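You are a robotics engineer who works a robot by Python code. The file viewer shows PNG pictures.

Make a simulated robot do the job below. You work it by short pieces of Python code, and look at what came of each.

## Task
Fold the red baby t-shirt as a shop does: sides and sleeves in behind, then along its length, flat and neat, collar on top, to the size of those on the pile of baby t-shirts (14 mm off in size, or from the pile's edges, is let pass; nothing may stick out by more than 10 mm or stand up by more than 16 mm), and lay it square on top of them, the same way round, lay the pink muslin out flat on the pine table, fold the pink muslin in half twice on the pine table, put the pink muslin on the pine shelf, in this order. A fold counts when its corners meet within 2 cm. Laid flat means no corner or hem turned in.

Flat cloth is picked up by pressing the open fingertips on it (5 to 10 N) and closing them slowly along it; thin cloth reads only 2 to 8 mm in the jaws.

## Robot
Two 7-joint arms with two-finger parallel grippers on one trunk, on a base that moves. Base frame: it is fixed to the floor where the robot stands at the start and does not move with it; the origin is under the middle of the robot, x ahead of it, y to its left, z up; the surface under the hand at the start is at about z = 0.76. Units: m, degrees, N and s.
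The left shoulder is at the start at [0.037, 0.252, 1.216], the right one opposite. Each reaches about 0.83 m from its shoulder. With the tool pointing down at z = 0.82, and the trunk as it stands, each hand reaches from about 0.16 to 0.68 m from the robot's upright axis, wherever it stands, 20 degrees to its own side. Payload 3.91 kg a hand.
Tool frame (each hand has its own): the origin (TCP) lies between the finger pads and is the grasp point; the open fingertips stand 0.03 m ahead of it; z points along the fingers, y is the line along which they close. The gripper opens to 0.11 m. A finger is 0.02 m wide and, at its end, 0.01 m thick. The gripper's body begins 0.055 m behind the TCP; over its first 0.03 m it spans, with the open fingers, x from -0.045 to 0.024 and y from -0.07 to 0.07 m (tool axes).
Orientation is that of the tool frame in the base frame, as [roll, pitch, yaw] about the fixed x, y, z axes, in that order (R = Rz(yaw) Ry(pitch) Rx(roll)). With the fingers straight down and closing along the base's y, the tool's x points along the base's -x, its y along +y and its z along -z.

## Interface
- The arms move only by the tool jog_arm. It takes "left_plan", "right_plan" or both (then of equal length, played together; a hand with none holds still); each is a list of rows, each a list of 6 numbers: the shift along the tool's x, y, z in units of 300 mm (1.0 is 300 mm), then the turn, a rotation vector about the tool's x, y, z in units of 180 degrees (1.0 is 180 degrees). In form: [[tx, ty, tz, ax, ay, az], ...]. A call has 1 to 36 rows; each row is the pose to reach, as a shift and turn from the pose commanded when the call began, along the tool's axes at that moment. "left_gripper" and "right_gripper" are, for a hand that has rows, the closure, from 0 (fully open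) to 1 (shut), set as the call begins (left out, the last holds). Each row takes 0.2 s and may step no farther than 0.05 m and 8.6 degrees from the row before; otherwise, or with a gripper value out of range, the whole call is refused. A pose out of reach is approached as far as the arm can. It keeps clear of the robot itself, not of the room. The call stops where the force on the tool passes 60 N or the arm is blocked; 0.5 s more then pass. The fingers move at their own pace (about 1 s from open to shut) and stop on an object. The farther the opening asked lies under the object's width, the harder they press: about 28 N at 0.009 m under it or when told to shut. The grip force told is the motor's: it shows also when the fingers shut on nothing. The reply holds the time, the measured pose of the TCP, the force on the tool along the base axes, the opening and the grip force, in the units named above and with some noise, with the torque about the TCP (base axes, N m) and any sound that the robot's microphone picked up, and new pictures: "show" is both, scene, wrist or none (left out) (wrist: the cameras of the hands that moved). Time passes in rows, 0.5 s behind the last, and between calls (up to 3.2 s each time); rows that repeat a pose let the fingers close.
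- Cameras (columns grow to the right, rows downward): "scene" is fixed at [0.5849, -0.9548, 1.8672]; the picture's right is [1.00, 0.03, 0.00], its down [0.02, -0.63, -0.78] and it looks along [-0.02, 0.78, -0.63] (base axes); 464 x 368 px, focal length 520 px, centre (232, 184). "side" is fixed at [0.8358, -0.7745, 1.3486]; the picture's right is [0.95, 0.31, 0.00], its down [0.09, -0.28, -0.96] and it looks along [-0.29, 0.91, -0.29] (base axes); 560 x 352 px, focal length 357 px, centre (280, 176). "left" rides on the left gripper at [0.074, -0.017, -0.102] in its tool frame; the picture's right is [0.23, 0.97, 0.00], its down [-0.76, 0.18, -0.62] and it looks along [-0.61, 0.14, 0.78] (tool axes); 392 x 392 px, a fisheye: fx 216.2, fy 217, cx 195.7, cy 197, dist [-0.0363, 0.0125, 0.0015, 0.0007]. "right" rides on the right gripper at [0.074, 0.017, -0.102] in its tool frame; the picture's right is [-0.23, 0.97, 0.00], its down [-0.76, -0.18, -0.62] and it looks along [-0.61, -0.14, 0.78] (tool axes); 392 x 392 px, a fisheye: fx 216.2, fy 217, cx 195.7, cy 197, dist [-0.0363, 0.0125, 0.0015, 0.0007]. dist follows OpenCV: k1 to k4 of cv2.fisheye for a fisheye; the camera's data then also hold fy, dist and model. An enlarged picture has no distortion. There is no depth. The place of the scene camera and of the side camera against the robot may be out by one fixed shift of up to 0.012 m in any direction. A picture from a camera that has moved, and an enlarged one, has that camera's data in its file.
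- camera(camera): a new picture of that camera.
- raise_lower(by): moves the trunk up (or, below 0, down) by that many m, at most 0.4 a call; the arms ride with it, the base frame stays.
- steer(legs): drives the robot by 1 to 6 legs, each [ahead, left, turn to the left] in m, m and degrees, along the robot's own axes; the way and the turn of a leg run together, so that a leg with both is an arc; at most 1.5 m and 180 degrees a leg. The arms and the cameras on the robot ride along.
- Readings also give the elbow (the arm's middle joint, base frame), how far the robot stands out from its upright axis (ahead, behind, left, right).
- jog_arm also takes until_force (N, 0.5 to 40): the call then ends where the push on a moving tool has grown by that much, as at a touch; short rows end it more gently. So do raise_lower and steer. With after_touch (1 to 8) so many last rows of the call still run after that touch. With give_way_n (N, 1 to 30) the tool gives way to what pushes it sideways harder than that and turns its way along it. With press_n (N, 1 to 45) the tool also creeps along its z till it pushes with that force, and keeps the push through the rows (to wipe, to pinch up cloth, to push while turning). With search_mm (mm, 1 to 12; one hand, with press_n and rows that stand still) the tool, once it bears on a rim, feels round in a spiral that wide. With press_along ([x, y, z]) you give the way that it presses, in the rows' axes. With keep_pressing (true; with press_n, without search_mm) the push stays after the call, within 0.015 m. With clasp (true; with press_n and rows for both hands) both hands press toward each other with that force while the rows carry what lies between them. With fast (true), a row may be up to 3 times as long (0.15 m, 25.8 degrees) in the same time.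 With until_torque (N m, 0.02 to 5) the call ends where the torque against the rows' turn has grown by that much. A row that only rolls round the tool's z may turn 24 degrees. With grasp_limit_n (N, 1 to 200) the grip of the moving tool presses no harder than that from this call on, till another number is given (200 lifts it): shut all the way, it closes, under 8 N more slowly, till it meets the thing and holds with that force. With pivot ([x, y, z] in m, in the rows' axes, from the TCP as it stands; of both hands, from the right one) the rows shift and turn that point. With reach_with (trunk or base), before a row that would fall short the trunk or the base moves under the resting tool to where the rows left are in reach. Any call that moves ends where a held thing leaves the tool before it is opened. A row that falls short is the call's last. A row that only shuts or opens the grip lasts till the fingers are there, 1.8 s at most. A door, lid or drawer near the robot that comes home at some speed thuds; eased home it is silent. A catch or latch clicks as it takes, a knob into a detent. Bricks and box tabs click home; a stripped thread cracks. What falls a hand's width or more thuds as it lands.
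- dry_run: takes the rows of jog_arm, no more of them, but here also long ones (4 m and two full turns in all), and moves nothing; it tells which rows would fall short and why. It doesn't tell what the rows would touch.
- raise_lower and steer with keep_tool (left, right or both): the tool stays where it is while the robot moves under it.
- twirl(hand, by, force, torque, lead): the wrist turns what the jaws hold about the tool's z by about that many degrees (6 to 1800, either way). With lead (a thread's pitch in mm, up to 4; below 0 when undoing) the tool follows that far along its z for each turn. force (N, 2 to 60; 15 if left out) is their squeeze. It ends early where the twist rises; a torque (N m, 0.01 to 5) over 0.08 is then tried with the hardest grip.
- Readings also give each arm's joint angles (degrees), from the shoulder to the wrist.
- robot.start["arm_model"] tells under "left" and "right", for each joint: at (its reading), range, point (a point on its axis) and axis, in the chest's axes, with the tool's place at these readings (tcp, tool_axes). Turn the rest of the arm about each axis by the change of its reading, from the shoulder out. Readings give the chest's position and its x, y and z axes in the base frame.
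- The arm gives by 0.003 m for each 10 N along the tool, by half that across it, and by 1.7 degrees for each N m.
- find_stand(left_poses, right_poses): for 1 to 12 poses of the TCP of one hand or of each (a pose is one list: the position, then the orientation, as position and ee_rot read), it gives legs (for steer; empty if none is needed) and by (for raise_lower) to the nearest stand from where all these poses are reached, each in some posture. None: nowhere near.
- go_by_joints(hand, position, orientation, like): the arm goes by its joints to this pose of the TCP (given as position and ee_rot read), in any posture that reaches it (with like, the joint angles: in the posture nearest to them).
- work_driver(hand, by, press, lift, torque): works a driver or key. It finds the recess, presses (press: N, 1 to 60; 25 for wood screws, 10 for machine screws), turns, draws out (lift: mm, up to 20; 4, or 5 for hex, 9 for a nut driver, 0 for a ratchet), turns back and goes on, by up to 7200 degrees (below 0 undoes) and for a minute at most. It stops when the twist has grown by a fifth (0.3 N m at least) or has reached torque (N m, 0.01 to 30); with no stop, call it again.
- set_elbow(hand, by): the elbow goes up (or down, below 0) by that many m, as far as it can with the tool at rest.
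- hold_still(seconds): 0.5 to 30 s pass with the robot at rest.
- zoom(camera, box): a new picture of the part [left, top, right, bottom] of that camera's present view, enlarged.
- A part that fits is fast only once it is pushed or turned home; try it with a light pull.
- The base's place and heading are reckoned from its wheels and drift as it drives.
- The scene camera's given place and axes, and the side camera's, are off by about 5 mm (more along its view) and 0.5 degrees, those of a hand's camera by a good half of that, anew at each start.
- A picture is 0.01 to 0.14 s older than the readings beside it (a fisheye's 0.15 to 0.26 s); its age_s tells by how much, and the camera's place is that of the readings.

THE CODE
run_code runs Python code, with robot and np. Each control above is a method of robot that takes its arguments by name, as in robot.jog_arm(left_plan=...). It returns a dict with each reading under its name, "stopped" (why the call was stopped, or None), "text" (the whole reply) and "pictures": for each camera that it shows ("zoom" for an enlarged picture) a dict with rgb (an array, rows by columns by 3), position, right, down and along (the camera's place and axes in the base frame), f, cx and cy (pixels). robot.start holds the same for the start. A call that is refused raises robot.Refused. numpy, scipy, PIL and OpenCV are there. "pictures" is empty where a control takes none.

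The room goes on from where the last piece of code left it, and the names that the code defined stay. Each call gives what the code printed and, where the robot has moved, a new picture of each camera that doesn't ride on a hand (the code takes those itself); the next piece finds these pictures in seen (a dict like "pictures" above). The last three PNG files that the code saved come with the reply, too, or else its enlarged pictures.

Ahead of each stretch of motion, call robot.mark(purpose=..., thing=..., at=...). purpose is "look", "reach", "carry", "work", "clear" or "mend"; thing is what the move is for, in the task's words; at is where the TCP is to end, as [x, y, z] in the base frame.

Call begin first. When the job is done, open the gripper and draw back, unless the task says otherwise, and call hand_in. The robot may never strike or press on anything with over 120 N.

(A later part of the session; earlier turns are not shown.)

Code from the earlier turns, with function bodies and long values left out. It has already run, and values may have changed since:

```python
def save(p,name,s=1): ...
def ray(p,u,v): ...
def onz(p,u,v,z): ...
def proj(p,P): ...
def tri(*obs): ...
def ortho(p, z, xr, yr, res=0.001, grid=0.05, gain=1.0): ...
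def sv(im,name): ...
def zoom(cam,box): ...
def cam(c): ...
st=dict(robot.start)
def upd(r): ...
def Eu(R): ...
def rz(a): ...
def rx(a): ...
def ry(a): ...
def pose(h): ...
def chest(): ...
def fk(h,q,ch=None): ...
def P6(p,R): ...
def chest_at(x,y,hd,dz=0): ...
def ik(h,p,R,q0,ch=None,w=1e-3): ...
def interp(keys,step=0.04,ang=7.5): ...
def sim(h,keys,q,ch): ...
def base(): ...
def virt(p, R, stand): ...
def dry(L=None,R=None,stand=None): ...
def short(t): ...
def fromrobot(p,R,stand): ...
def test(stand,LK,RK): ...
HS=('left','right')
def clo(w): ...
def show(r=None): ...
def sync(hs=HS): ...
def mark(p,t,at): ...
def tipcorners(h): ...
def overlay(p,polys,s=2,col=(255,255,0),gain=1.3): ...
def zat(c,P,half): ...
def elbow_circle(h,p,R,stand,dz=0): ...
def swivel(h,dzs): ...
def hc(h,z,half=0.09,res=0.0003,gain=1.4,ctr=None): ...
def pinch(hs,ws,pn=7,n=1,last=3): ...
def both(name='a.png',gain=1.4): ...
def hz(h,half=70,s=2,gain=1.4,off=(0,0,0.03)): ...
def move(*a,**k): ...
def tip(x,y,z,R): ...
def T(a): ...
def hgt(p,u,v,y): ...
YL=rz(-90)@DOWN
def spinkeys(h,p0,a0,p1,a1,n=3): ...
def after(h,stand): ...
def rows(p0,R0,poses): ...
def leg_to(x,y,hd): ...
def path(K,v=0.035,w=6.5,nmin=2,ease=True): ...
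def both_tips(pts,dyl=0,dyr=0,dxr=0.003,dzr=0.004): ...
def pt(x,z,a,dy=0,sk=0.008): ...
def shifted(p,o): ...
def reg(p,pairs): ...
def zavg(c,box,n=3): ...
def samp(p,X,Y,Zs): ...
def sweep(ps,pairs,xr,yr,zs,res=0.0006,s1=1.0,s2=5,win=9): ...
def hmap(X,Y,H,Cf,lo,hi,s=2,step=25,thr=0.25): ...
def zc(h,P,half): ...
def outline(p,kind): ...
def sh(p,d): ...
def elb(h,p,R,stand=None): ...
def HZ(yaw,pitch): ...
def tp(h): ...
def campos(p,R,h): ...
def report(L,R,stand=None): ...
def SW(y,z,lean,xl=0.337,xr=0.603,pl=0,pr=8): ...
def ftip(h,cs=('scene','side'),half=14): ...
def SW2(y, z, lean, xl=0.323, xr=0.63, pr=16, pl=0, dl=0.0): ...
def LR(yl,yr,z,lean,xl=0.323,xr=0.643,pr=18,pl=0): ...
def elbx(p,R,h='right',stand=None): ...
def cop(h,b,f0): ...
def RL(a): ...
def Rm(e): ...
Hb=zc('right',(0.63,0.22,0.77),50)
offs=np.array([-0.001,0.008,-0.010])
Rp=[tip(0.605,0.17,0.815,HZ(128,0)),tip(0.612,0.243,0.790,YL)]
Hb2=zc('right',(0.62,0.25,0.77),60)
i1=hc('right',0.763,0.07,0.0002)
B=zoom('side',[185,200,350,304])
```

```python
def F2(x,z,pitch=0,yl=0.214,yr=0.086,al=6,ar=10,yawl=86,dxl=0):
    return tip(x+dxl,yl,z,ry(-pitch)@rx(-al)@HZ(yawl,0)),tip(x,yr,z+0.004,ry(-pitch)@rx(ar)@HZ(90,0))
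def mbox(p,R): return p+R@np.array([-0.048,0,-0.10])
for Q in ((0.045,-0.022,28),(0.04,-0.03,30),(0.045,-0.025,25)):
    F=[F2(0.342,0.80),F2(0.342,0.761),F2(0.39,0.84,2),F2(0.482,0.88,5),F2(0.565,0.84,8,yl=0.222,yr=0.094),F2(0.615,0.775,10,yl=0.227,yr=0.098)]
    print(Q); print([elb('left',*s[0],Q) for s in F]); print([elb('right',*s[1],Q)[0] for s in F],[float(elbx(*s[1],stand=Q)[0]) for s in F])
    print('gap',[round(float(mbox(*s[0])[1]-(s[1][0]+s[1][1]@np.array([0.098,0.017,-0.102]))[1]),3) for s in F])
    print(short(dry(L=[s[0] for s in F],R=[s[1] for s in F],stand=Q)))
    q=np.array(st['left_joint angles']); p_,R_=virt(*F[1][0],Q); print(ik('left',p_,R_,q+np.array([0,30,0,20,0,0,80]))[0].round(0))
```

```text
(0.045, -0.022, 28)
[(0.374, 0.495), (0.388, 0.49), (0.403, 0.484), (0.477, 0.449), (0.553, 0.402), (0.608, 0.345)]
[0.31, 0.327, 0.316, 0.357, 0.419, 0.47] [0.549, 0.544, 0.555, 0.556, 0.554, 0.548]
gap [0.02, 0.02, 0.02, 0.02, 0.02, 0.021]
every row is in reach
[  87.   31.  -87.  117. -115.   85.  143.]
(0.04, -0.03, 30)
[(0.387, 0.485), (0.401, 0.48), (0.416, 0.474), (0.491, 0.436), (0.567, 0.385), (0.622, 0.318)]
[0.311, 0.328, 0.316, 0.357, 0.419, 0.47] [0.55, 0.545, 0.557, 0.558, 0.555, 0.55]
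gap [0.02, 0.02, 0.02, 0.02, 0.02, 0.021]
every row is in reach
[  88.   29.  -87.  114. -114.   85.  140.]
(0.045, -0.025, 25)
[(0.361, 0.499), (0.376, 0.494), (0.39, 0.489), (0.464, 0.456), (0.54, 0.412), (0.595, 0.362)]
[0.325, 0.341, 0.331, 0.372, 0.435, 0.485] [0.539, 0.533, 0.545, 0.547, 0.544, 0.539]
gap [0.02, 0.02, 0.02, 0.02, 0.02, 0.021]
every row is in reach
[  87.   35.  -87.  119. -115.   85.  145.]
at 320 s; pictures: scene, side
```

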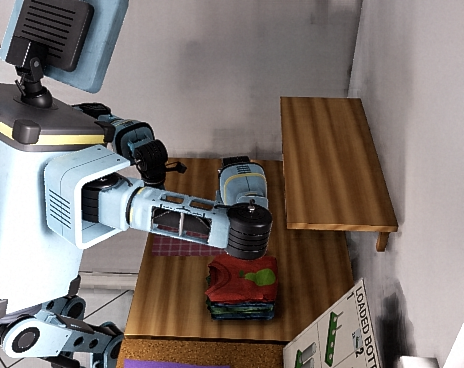

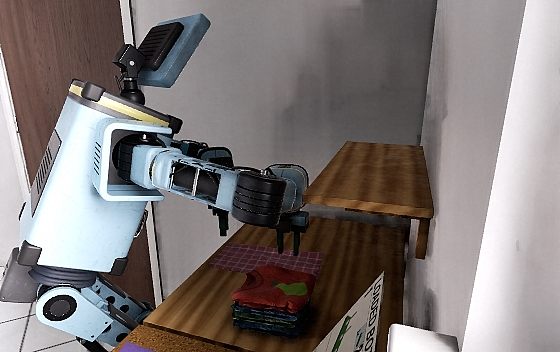

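```python
mark('reach','pink muslin (near end)',(0.342,0.086,0.795))
r=upd(robot.steer(legs=[leg_to(0.045,-0.024,28)],keep_tool='both')); show(r); sync()
s=F2(0.342,0.80,yawl=90)
Lp=[tip(0.345,0.205,0.825,rx(-4)@HZ(65,0)),s[0]]; Rp=[tip(0.44,0.085,0.825,rx(7)@YL),s[1]]
print([elb('left',*p) for p in Lp])
r=move(L=Lp,R=Rp,v=0.035,gl=0.034,gr=0.034)
sv(np.hstack([hc('left',0.762,0.07,0.0002),hc('right',0.765,0.07,0.0002)]),'a.png')
B=zoom('side',[150,170,350,296]); sv(overlay(B,[],2),'c.png')
bias={h:(np.array(st[h+'_moment']),np.array(st[h+'_contact_force'])) for h in HS}; print(bias)
```

```text
left [0.3306, 0.1665, 0.8649] [-179.9, -0.3, 18.0] F [-0.2, 0.1, 0.3] w 0.0347 g 0.1 elb [0.2049, 0.443, 1.0029] q [91.3, 19.6, -82.1, 122.8, -111.2, 101.8, 89.1]
right [0.5594, 0.127, 0.8531] [-179.9, 0.1, 90.1] F [-0.6, -0.7, 0.4] w 0.035 g 0.0 elb [0.5531, -0.1781, 1.0879] q [107.8, 27.0, -94.0, 92.3, -98.1, 82.4, 4.2]
t 323.7 base [0.0499, -0.0177, 28.7] chest [0.0893, 0.0001, 1.1467] out [0.59, 0.29, 0.4, 0.44] stopped None
stops so far: 1
[(0.371, 0.487), (0.376, 0.494)]
left [0.3415, 0.2168, 0.8296] [179.9, 6.0, 89.9] F [0.0, 0.2, 0.3] w 0.0347 g 0.0 elb [0.1471, 0.4709, 0.9709] q [82.1, 29.0, -74.9, 119.4, -114.5, 96.5, 145.7]
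right [0.3417, 0.0799, 0.8339] [180.0, -10.0, 90.0] F [-0.6, -0.4, 0.6] w 0.035 g 0.1 elb [0.542, -0.1879, 1.0361] q [98.2, 27.5, -98.3, 133.5, -120.6, 82.4, 46.1]
t 327.0 base [0.0499, -0.0178, 28.7] chest [0.0893, 0.0, 1.1471] out [0.44, 0.29, 0.46, 0.44] stopped None
left joints allow a turn about the tool's z of: [320.0, -30.0]
right joints allow a turn about the tool's z of: [150.0, -270.0]
stops so far: 1
{'left': (array([-0.03, -0.02,  0.  ]), array([0. , 0.2, 0.3])), 'right': (array([ 0.05, -0.06, -0.02]), array([-0.6, -0.4,  0.6]))}
at 327 s; pictures: scene, side, a.png, c.png
```

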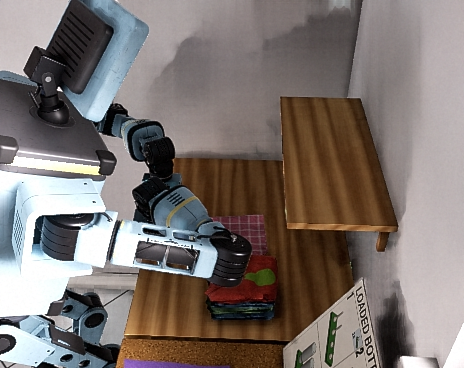

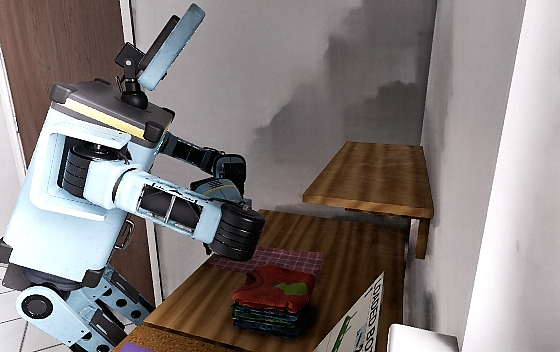

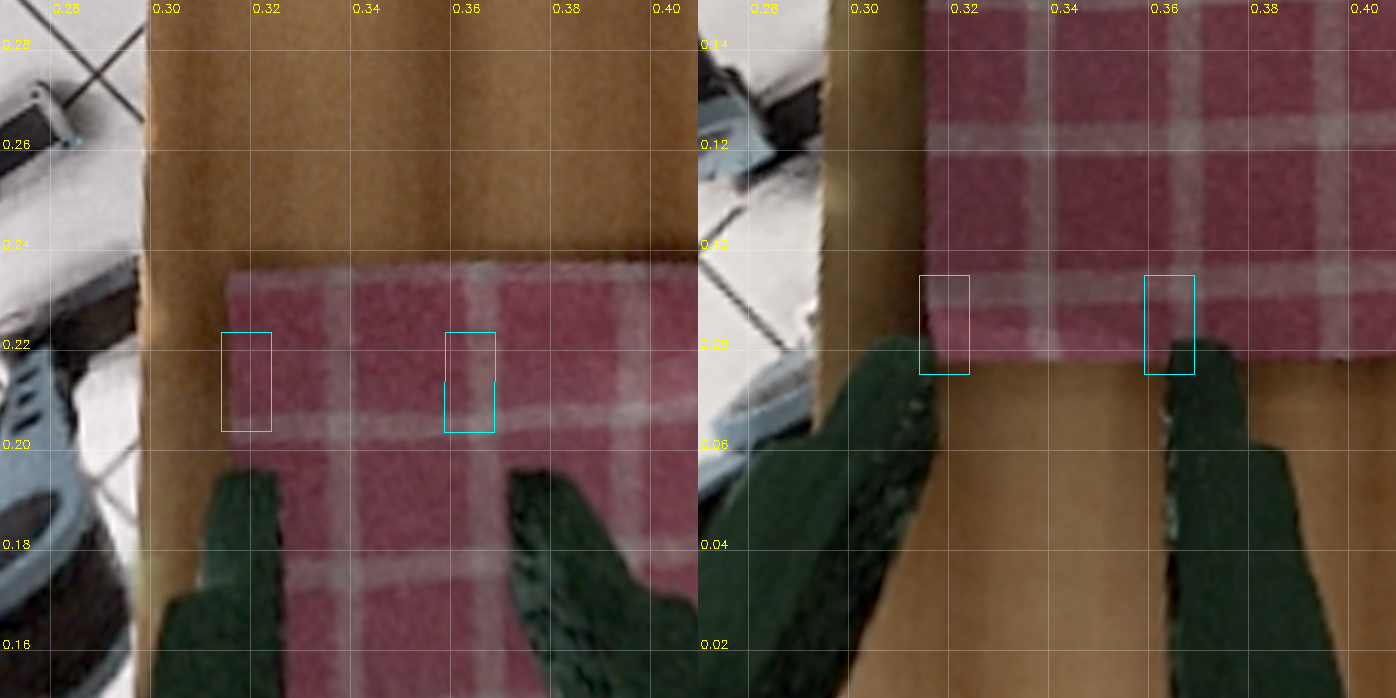

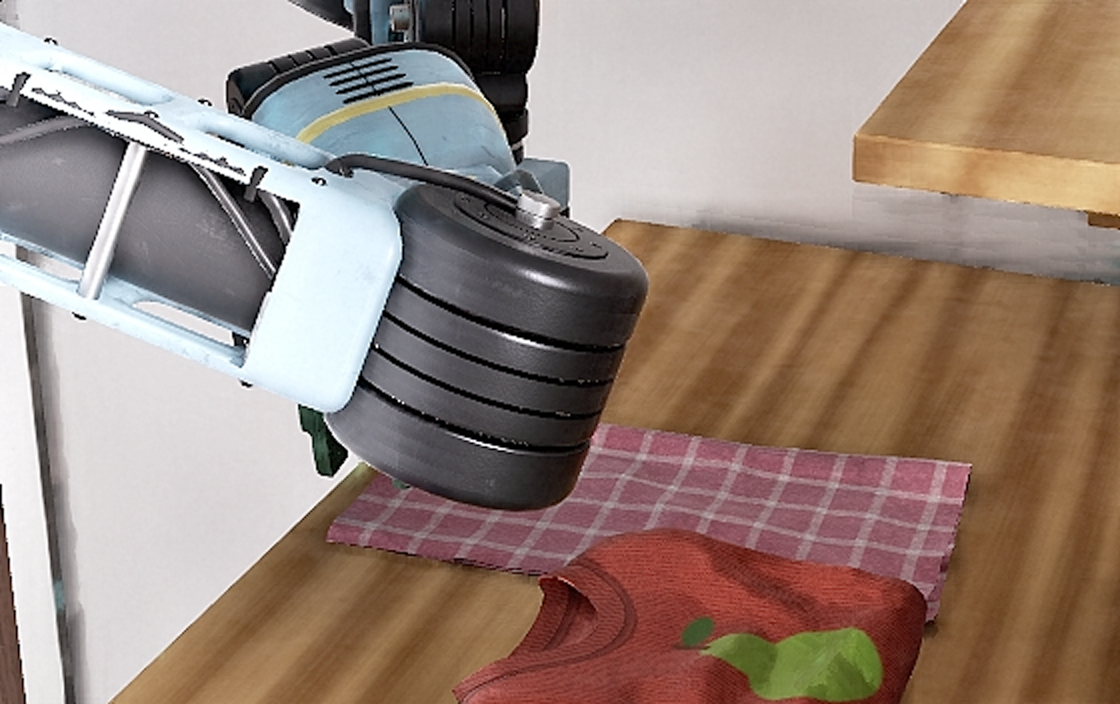

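```python
def cop2(h):
    b,f0=bias[h]; M=np.array(st[h+'_moment'])-b; F_=np.array(st[h+'_contact_force'])-f0; d=tp(h)-pose(h)[0]
    return float(((-M[1]+d[2]*F_[0])/F_[2]-d[0]).round(4)),float(((M[0]+d[2]*F_[1])/F_[2]-d[1]).round(4)),F_.round(1)
s=F2(0.341,0.770,yl=0.221,yr=0.095,yawl=90); s2=F2(0.341,0.764,yl=0.221,yr=0.095,yawl=90)
r=move(L=[s[0]],R=[s[1]],v=0.014,quiet=True)
r=move(L=[s2[0]],R=[s2[1]],v=0.006,hold=4,press_n=8,ease=False,quiet=True)
for h in HS: print(h,tp(h).round(4),st[h+'_ee_rot'],cop2(h))
sv(np.hstack([hz('left',45),hz('right',45)]),'a.png')
```

```text
left [0.3409 0.2193 0.7614] [180.0, 5.8, 89.7] (-0.016, 0.0037, array([-0.6,  1.5,  7.6]))
right [0.3404 0.096  0.7648] [-179.9, -10.0, 90.1] (-0.0002, -0.0126, array([ 0.4, -0.5,  6.1]))
at 330 s; pictures: scene, side, a.png
```

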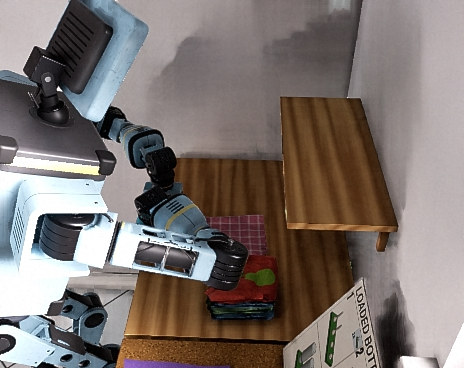

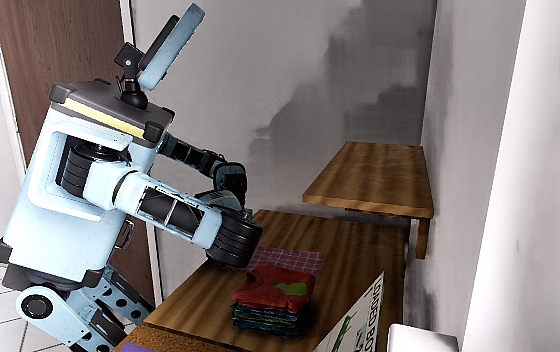

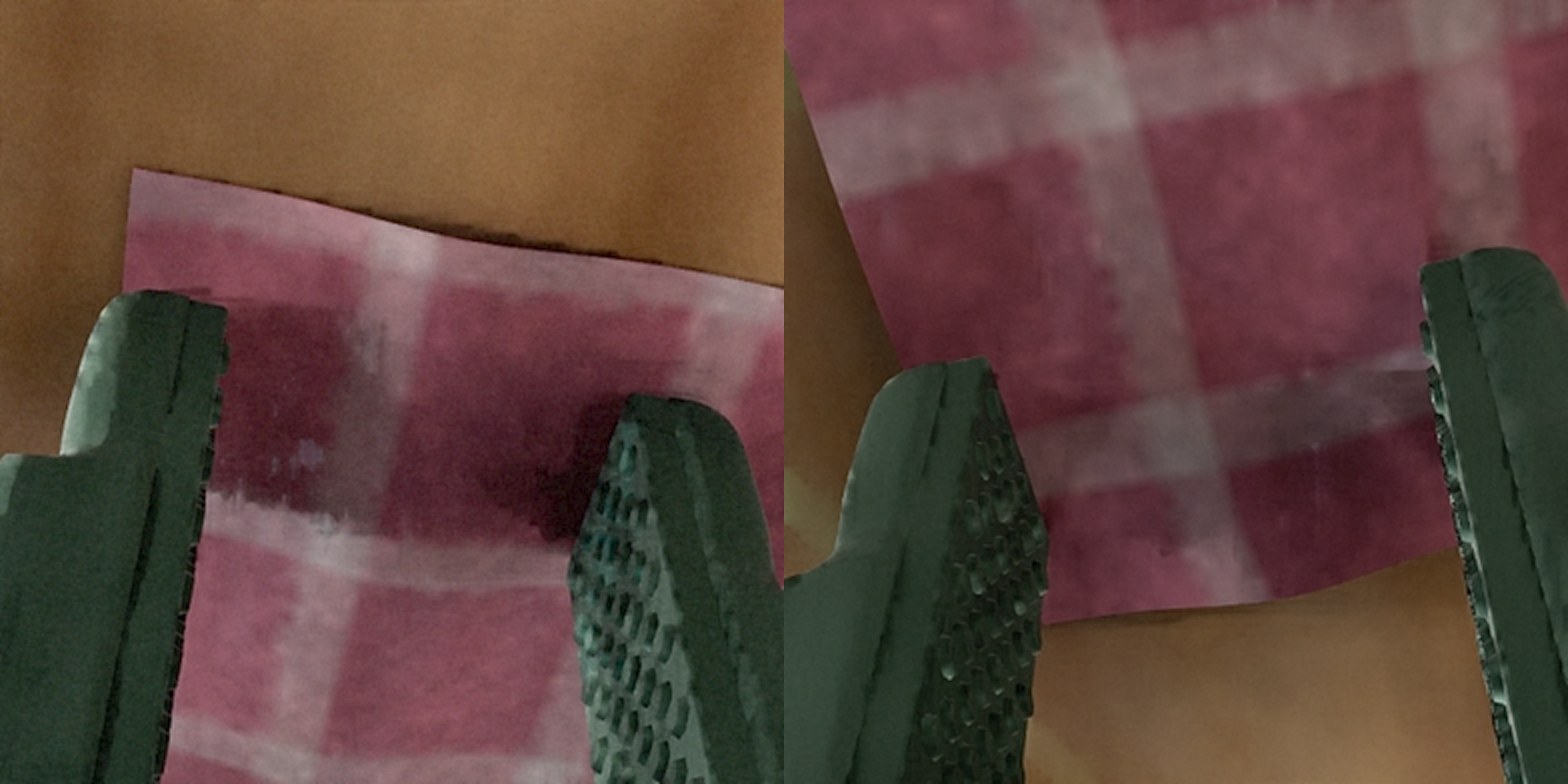

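```python
r=move(L=[tip(*tp('left'),ry(0.75)@pose('left')[1])],R=[pose('right')],hold=1,press_n=8,ease=False,quiet=True)
for h in HS: print(h,cop2(h))
pinch(['left','right'],[0.022],last=1)
for h in HS: print(h,cop2(h))
sv(np.hstack([hz('left',45),hz('right',45)]),'a.png')
```

```text
left (0.0135, 0.0039, array([-1.4,  1.5,  7.8]))
right (-0.0068, -0.0099, array([ 0.6, -0.7,  8.5]))
0.022 [(0.7912, [0.0, -0.5, 7.9], 0.0206, 0.9), (0.7944, [0.0, -0.4, 5.3], 0.0224, 0.4)] 332.4 None
left (-0.005, 0.0085, array([ 0. , -0.7,  7.6]))
right (-0.0081, -0.0139, array([0.6, 0. , 4.7]))
at 333 s; pictures: scene, side, a.png
```

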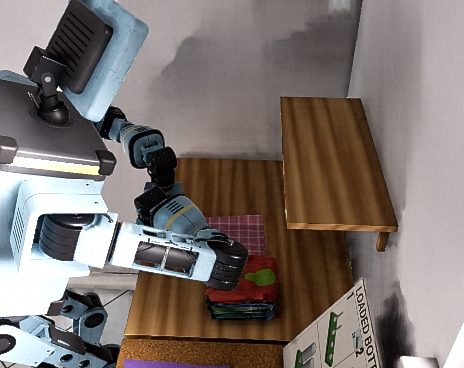

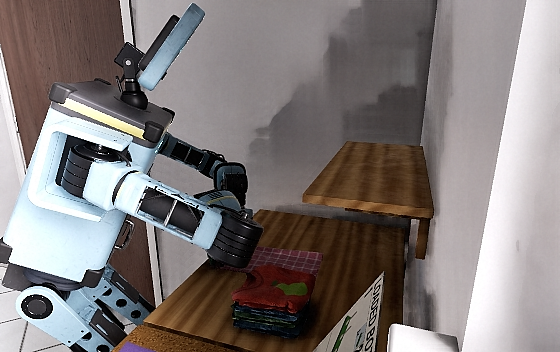

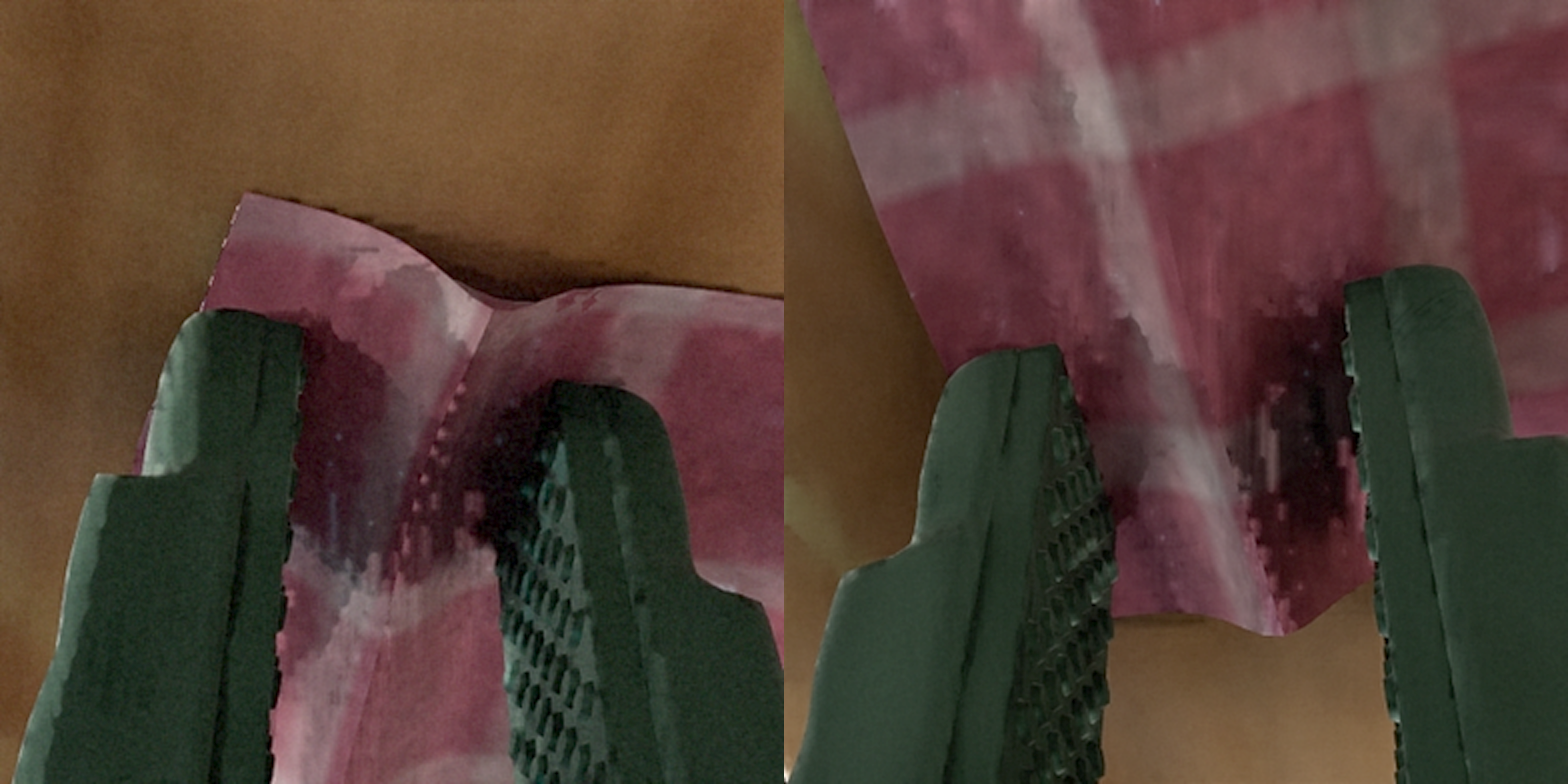

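```python
pinch(['left','right'],[0.0],last=1)
xf=0.483
def G2(u,h,pitch=0,dy=0): return F2(xf+u*0.140,0.762+h*0.140,pitch,yl=0.2195+dy,yr=0.096+dy,yawl=90)
mark('work','pink muslin (second fold)',G2(0.95,0.08)[1][0])
seq=[G2(-0.98,0.15),G2(-0.83,0.40,1)]
r=move(L=[s[0] for s in seq],R=[s[1] for s in seq],v=0.018)
sv(np.hstack([hz('left',70),hz('right',70)]),'a.png')
sv(overlay(zoom('side',[180,210,300,285]),[],2),'c.png'); sv(overlay(zoom('scene',[135,195,235,274]),[],2),'b.png')
```

```text
0.0 [(0.7912, [-1.0, -0.9, 7.0], 0.0028, 6.7), (0.7944, [-0.4, -0.6, 6.5], 0.0021, 28.2)] 337.7 None
left [0.3665, 0.224, 0.8449] [179.3, 6.1, 90.0] F [-0.1, 0.3, 0.0] w 0.0024 g 6.4 elb [0.1592, 0.4689, 0.9819] q [84.6, 27.5, -73.3, 115.5, -112.4, 96.8, 143.4]
right [0.367, 0.0908, 0.8493] [179.3, -9.6, 89.9] F [-0.5, -0.3, 0.4] w 0.0021 g 28.0 elb [0.546, -0.1911, 1.05] q [100.5, 28.4, -95.5, 130.6, -116.3, 82.6, 41.9]
t 339.4 base [0.0499, -0.0178, 28.7] chest [0.0894, -0.0, 1.147] out [0.46, 0.29, 0.45, 0.45] stopped None
left joints allow a turn about the tool's z of: [320.0, -40.0]
right joints allow a turn about the tool's z of: [150.0, -250.0]
stops so far: 1
at 339 s; pictures: scene, side, a.png, c.png, b.png
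```

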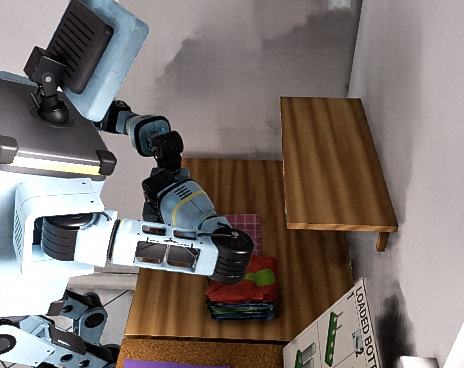

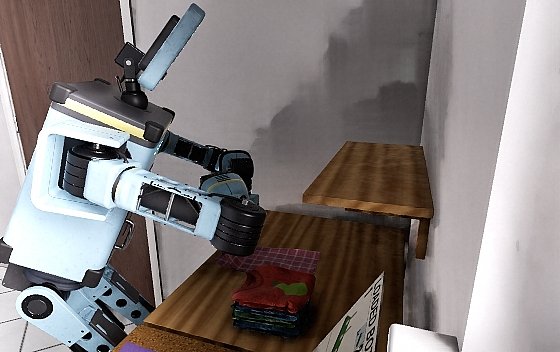

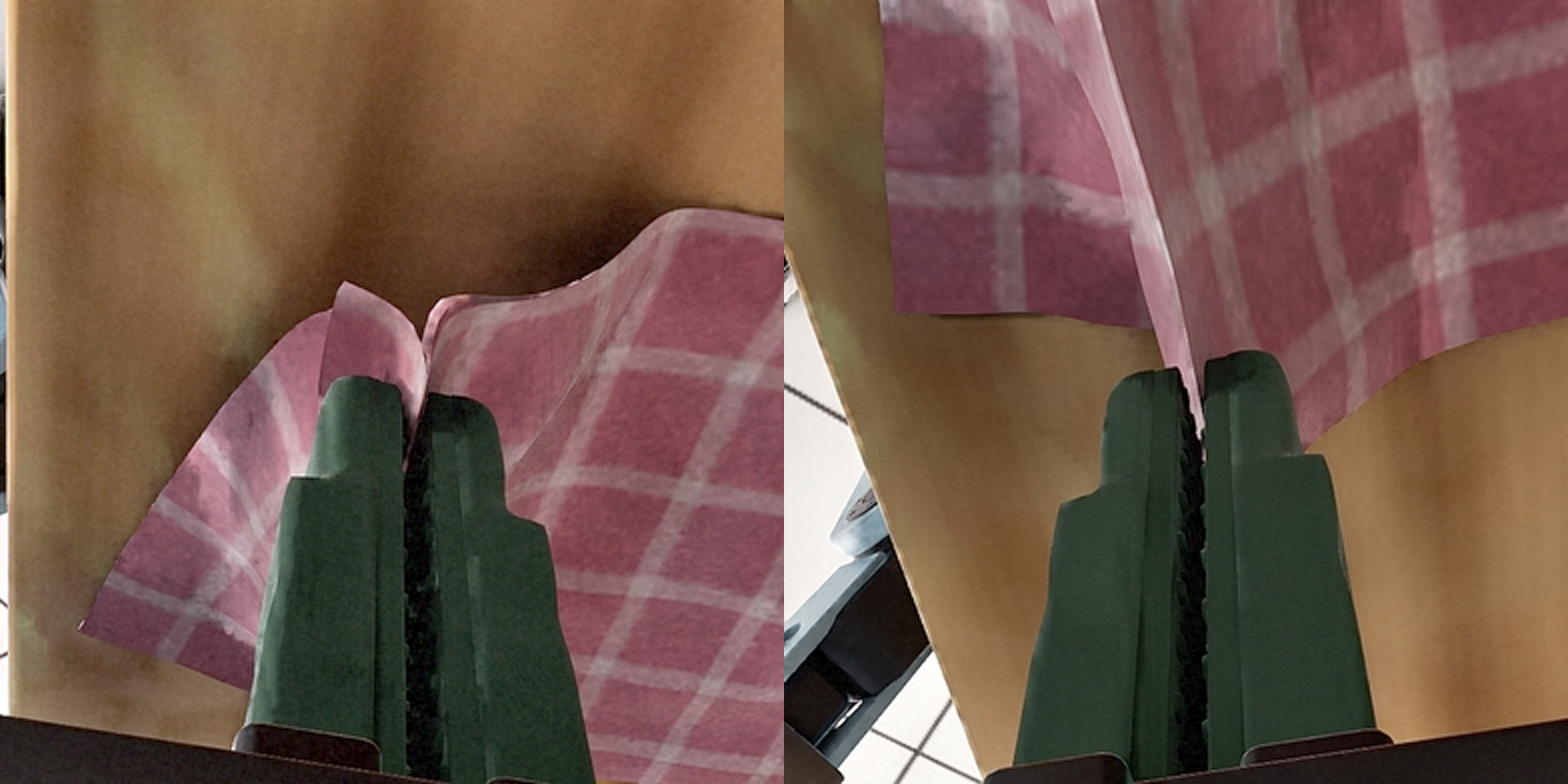

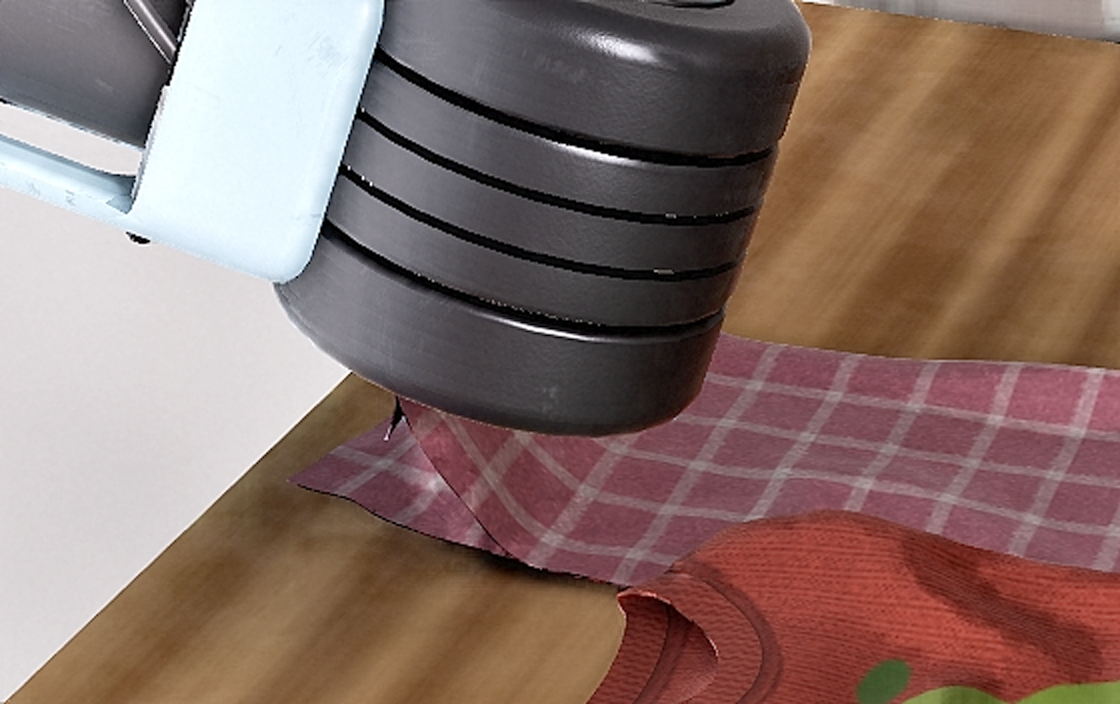

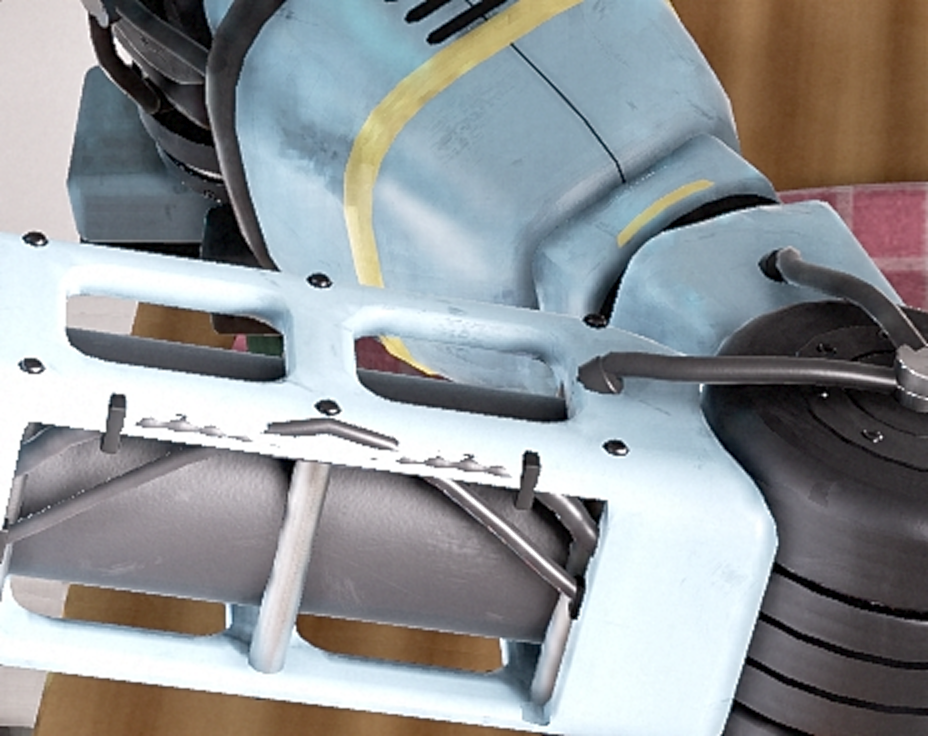

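```python
mark('mend','pink muslin (near open corner)',(0.35,0.095,0.80))
s=F2(0.349,0.768,yl=0.2195,yr=0.096,yawl=90); s1=F2(0.349,0.785,yl=0.2195,yr=0.096,yawl=90)
r=move(L=[s1[0],s[0]],R=[s1[1],s[1]],v=0.016,quiet=True)
r=move(R=[tip(0.349,0.096,0.787,rx(10)@YL)],nmin=4,gr=0.05,ease=False,quiet=True)
sv(hc('right',0.765,0.07,0.0002),'a.png'); sv(np.hstack([hz('left',70),hz('right',70)]),'b.png')
sv(overlay(zoom('side',[180,210,300,285]),[],2),'c.png')
```

```text
at 342 s; pictures: scene, side, a.png, b.png, c.png
```

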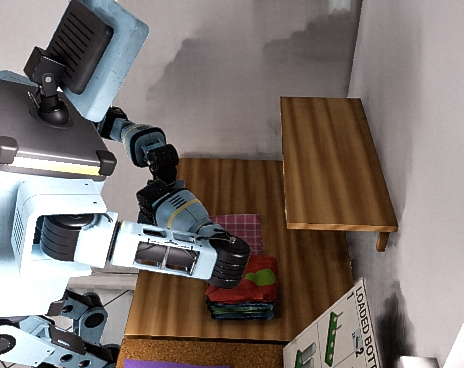

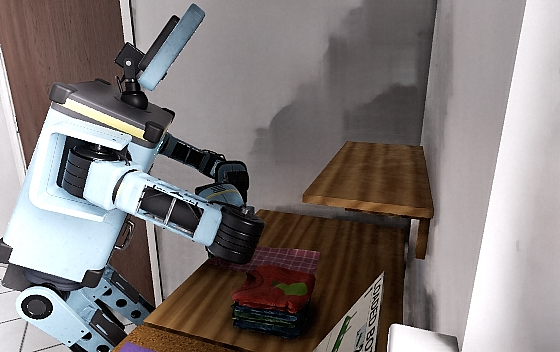

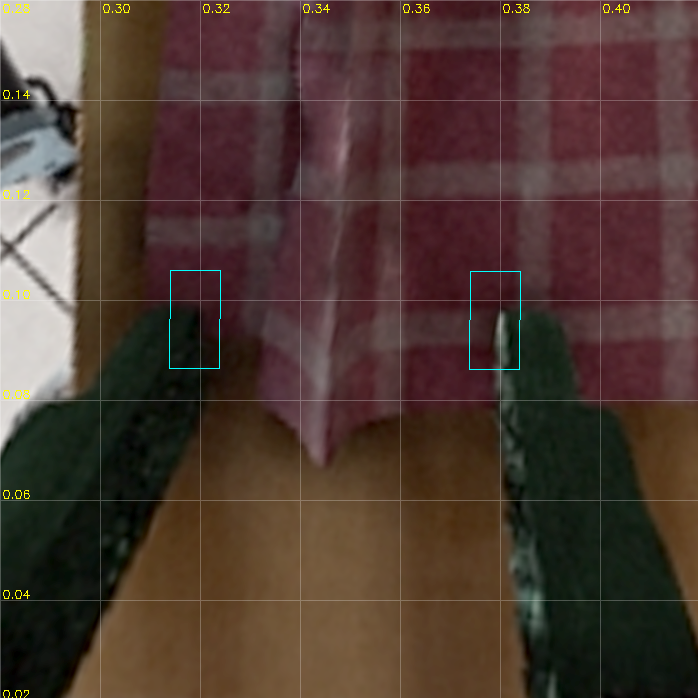

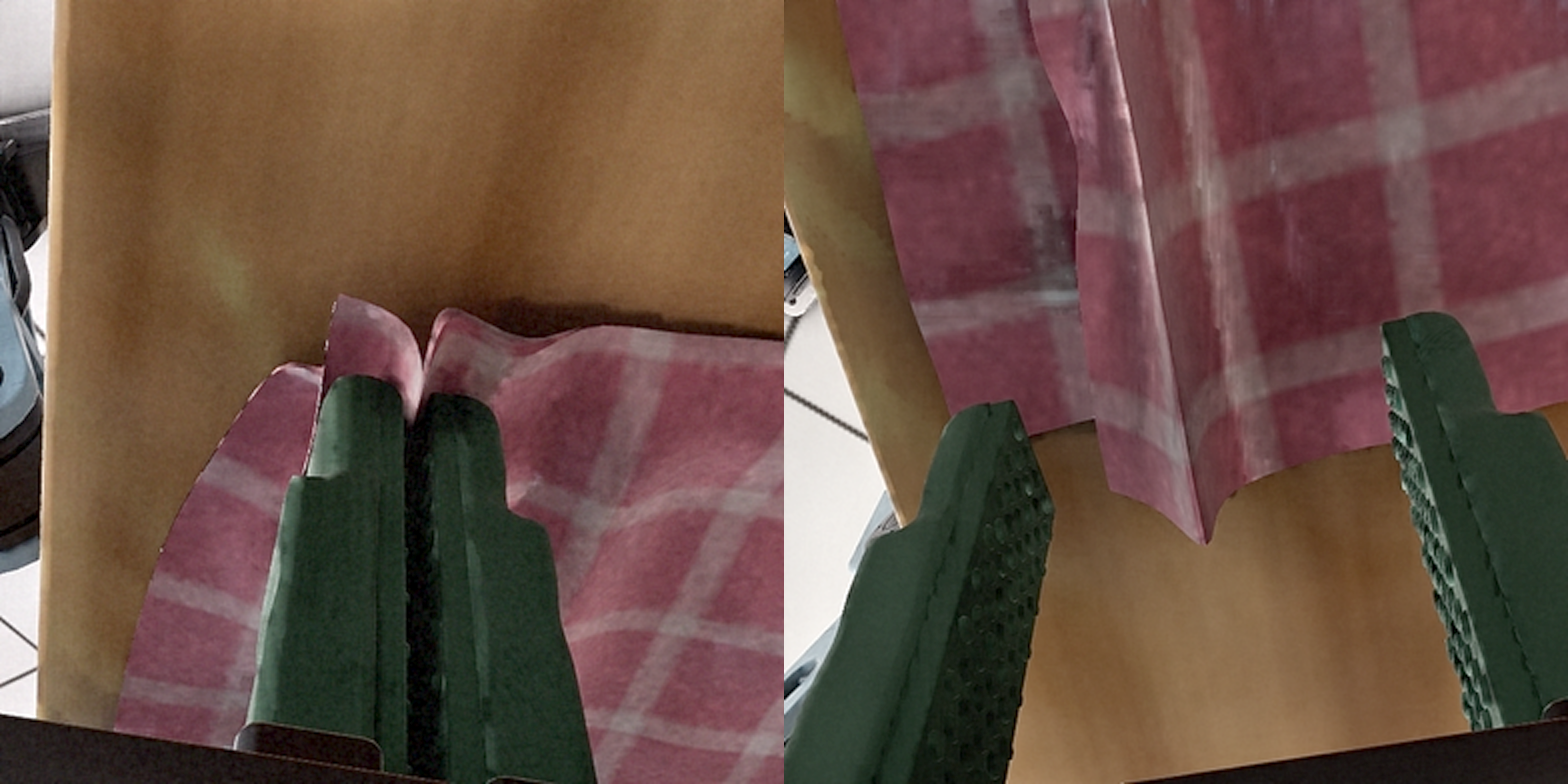

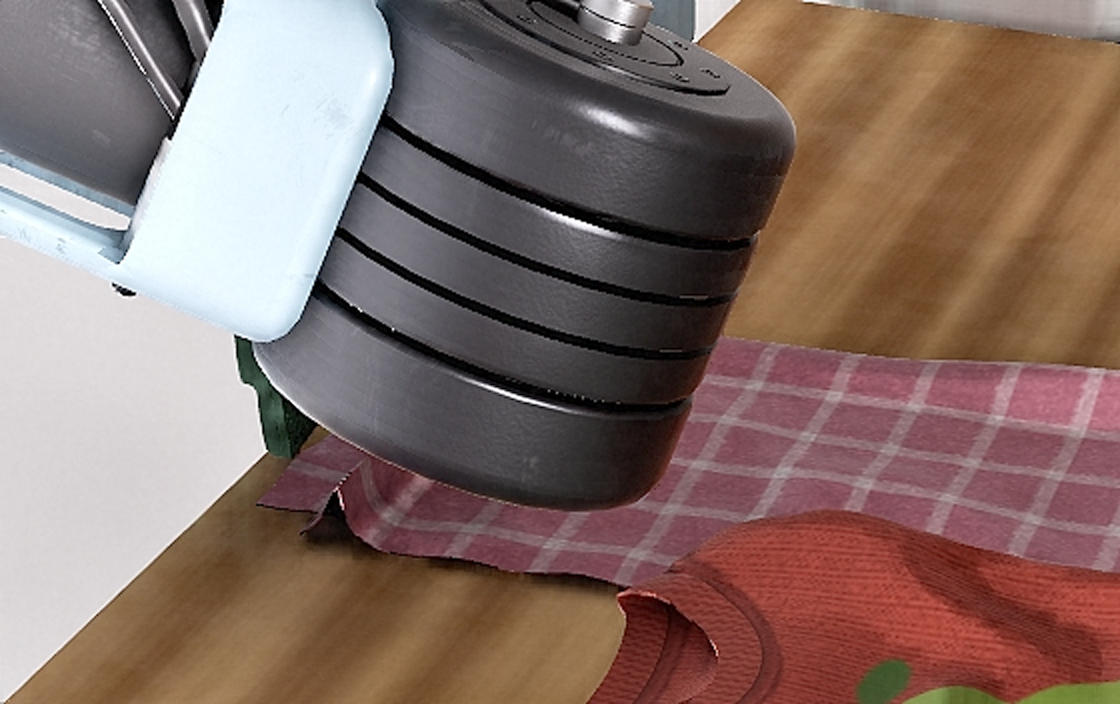

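```python
Rq=ry(-1.2)@rx(13)@YL
pq=tip(0.3365,0.107,0.775,Rq)
print('gap',mbox(*pose('left'))[1]-(pq[0]+Rq@np.array([0.098,0.017,-0.102]))[1])
r=move(R=[tip(0.338,0.106,0.787,Rq),tip(0.3365,0.107,0.772,Rq)],v=0.012,gr=0.046,quiet=True)
bias['right']=(np.array(st['right_moment']),np.array(st['right_contact_force']))
r=move(R=[tip(0.3365,0.107,0.767,Rq)],v=0.006,hold=4,press_n=10,ease=False,quiet=True)
print(tp('right').round(4),st['right_ee_rot'],cop2('right'))
sv(hz('right',55,2.4),'a.png'); sv(overlay(zoom('side',[190,235,260,279]),[],2),'c.png')
```

```text
gap 0.01210203773213242
[0.3363 0.1084 0.7653] [179.2, -13.4, 90.6] (-0.0218, -0.0063, array([-0.1, -1.2,  7.8]))
at 345 s; pictures: scene, side, a.png, c.png
```

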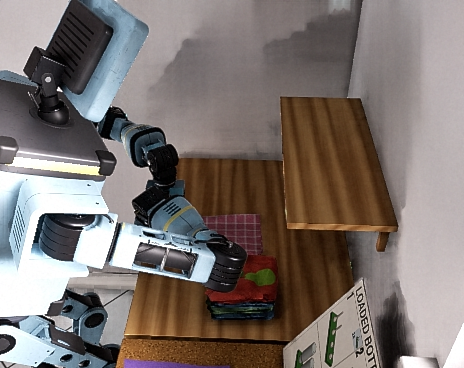

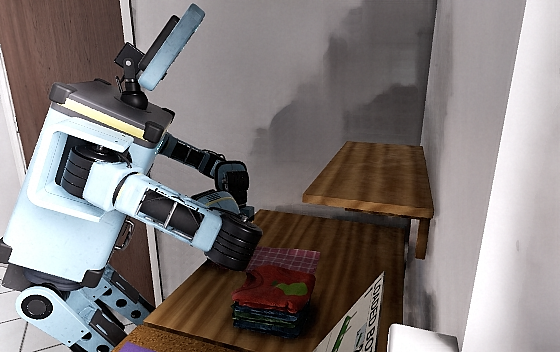

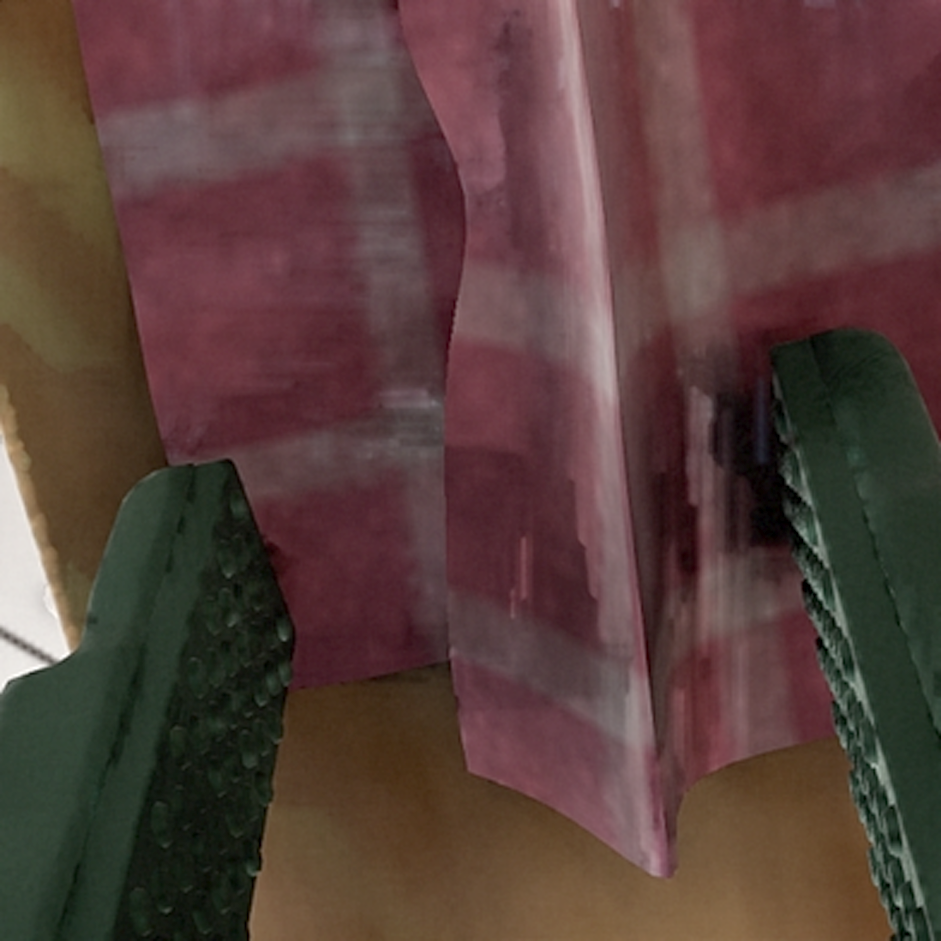

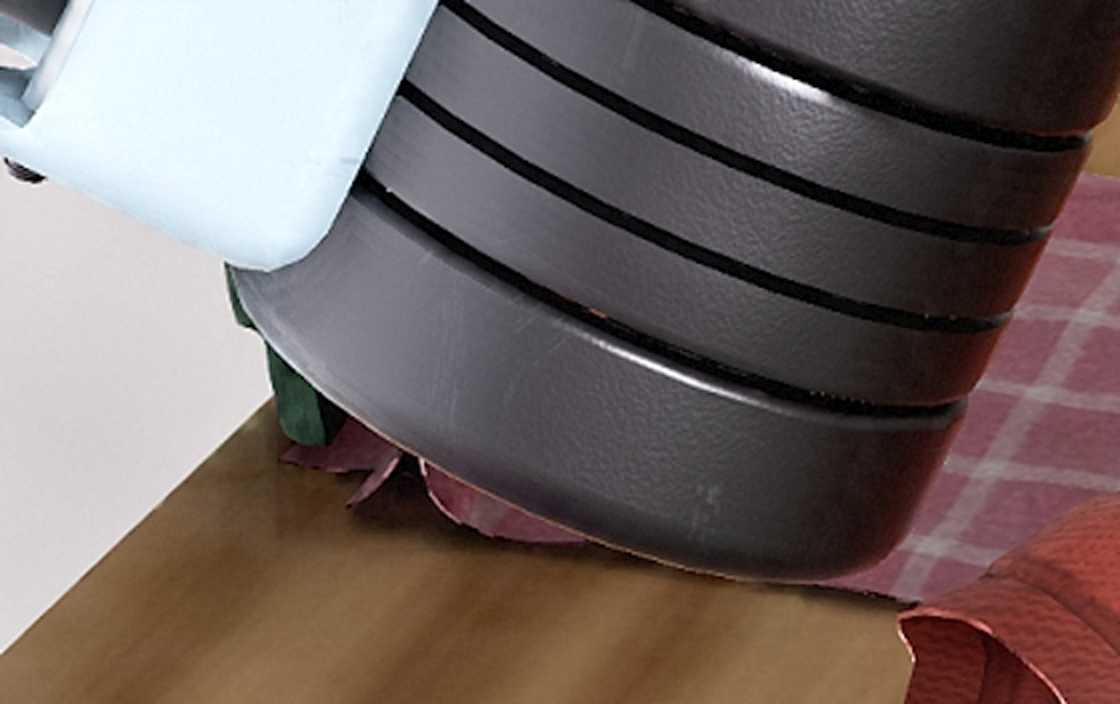

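```python
r=move(R=[tip(*tp('right'),ry(0.65)@pose('right')[1])],hold=1,press_n=10,ease=False,quiet=True); print(cop2('right'))
ims=[]
for w_ in (0.040,0.034):
    pinch(['right'],[w_],pn=10,last=1); print(cop2('right')); ims.append(hz('right',50))
sv(np.hstack(ims),'a.png'); sv(overlay(zoom('side',[190,235,260,279]),[],2),'c.png')
```

```text
(-0.0199, -0.0061, array([ 1.4, -0.9,  7.2]))
0.04 [(0.7943, [-1.1, -1.3, 10.1], 0.0403, 0.7)] 346.5 None
(-0.0111, -0.0062, array([-0.6, -0.9,  9.4]))
0.034 [(0.7944, [-1.1, -1.6, 8.7], 0.0343, 0.9)] 347.1 None
(0.0007, -0.005, array([-0.6, -1.2,  8. ]))
at 347 s; pictures: scene, side, a.png, c.png
```

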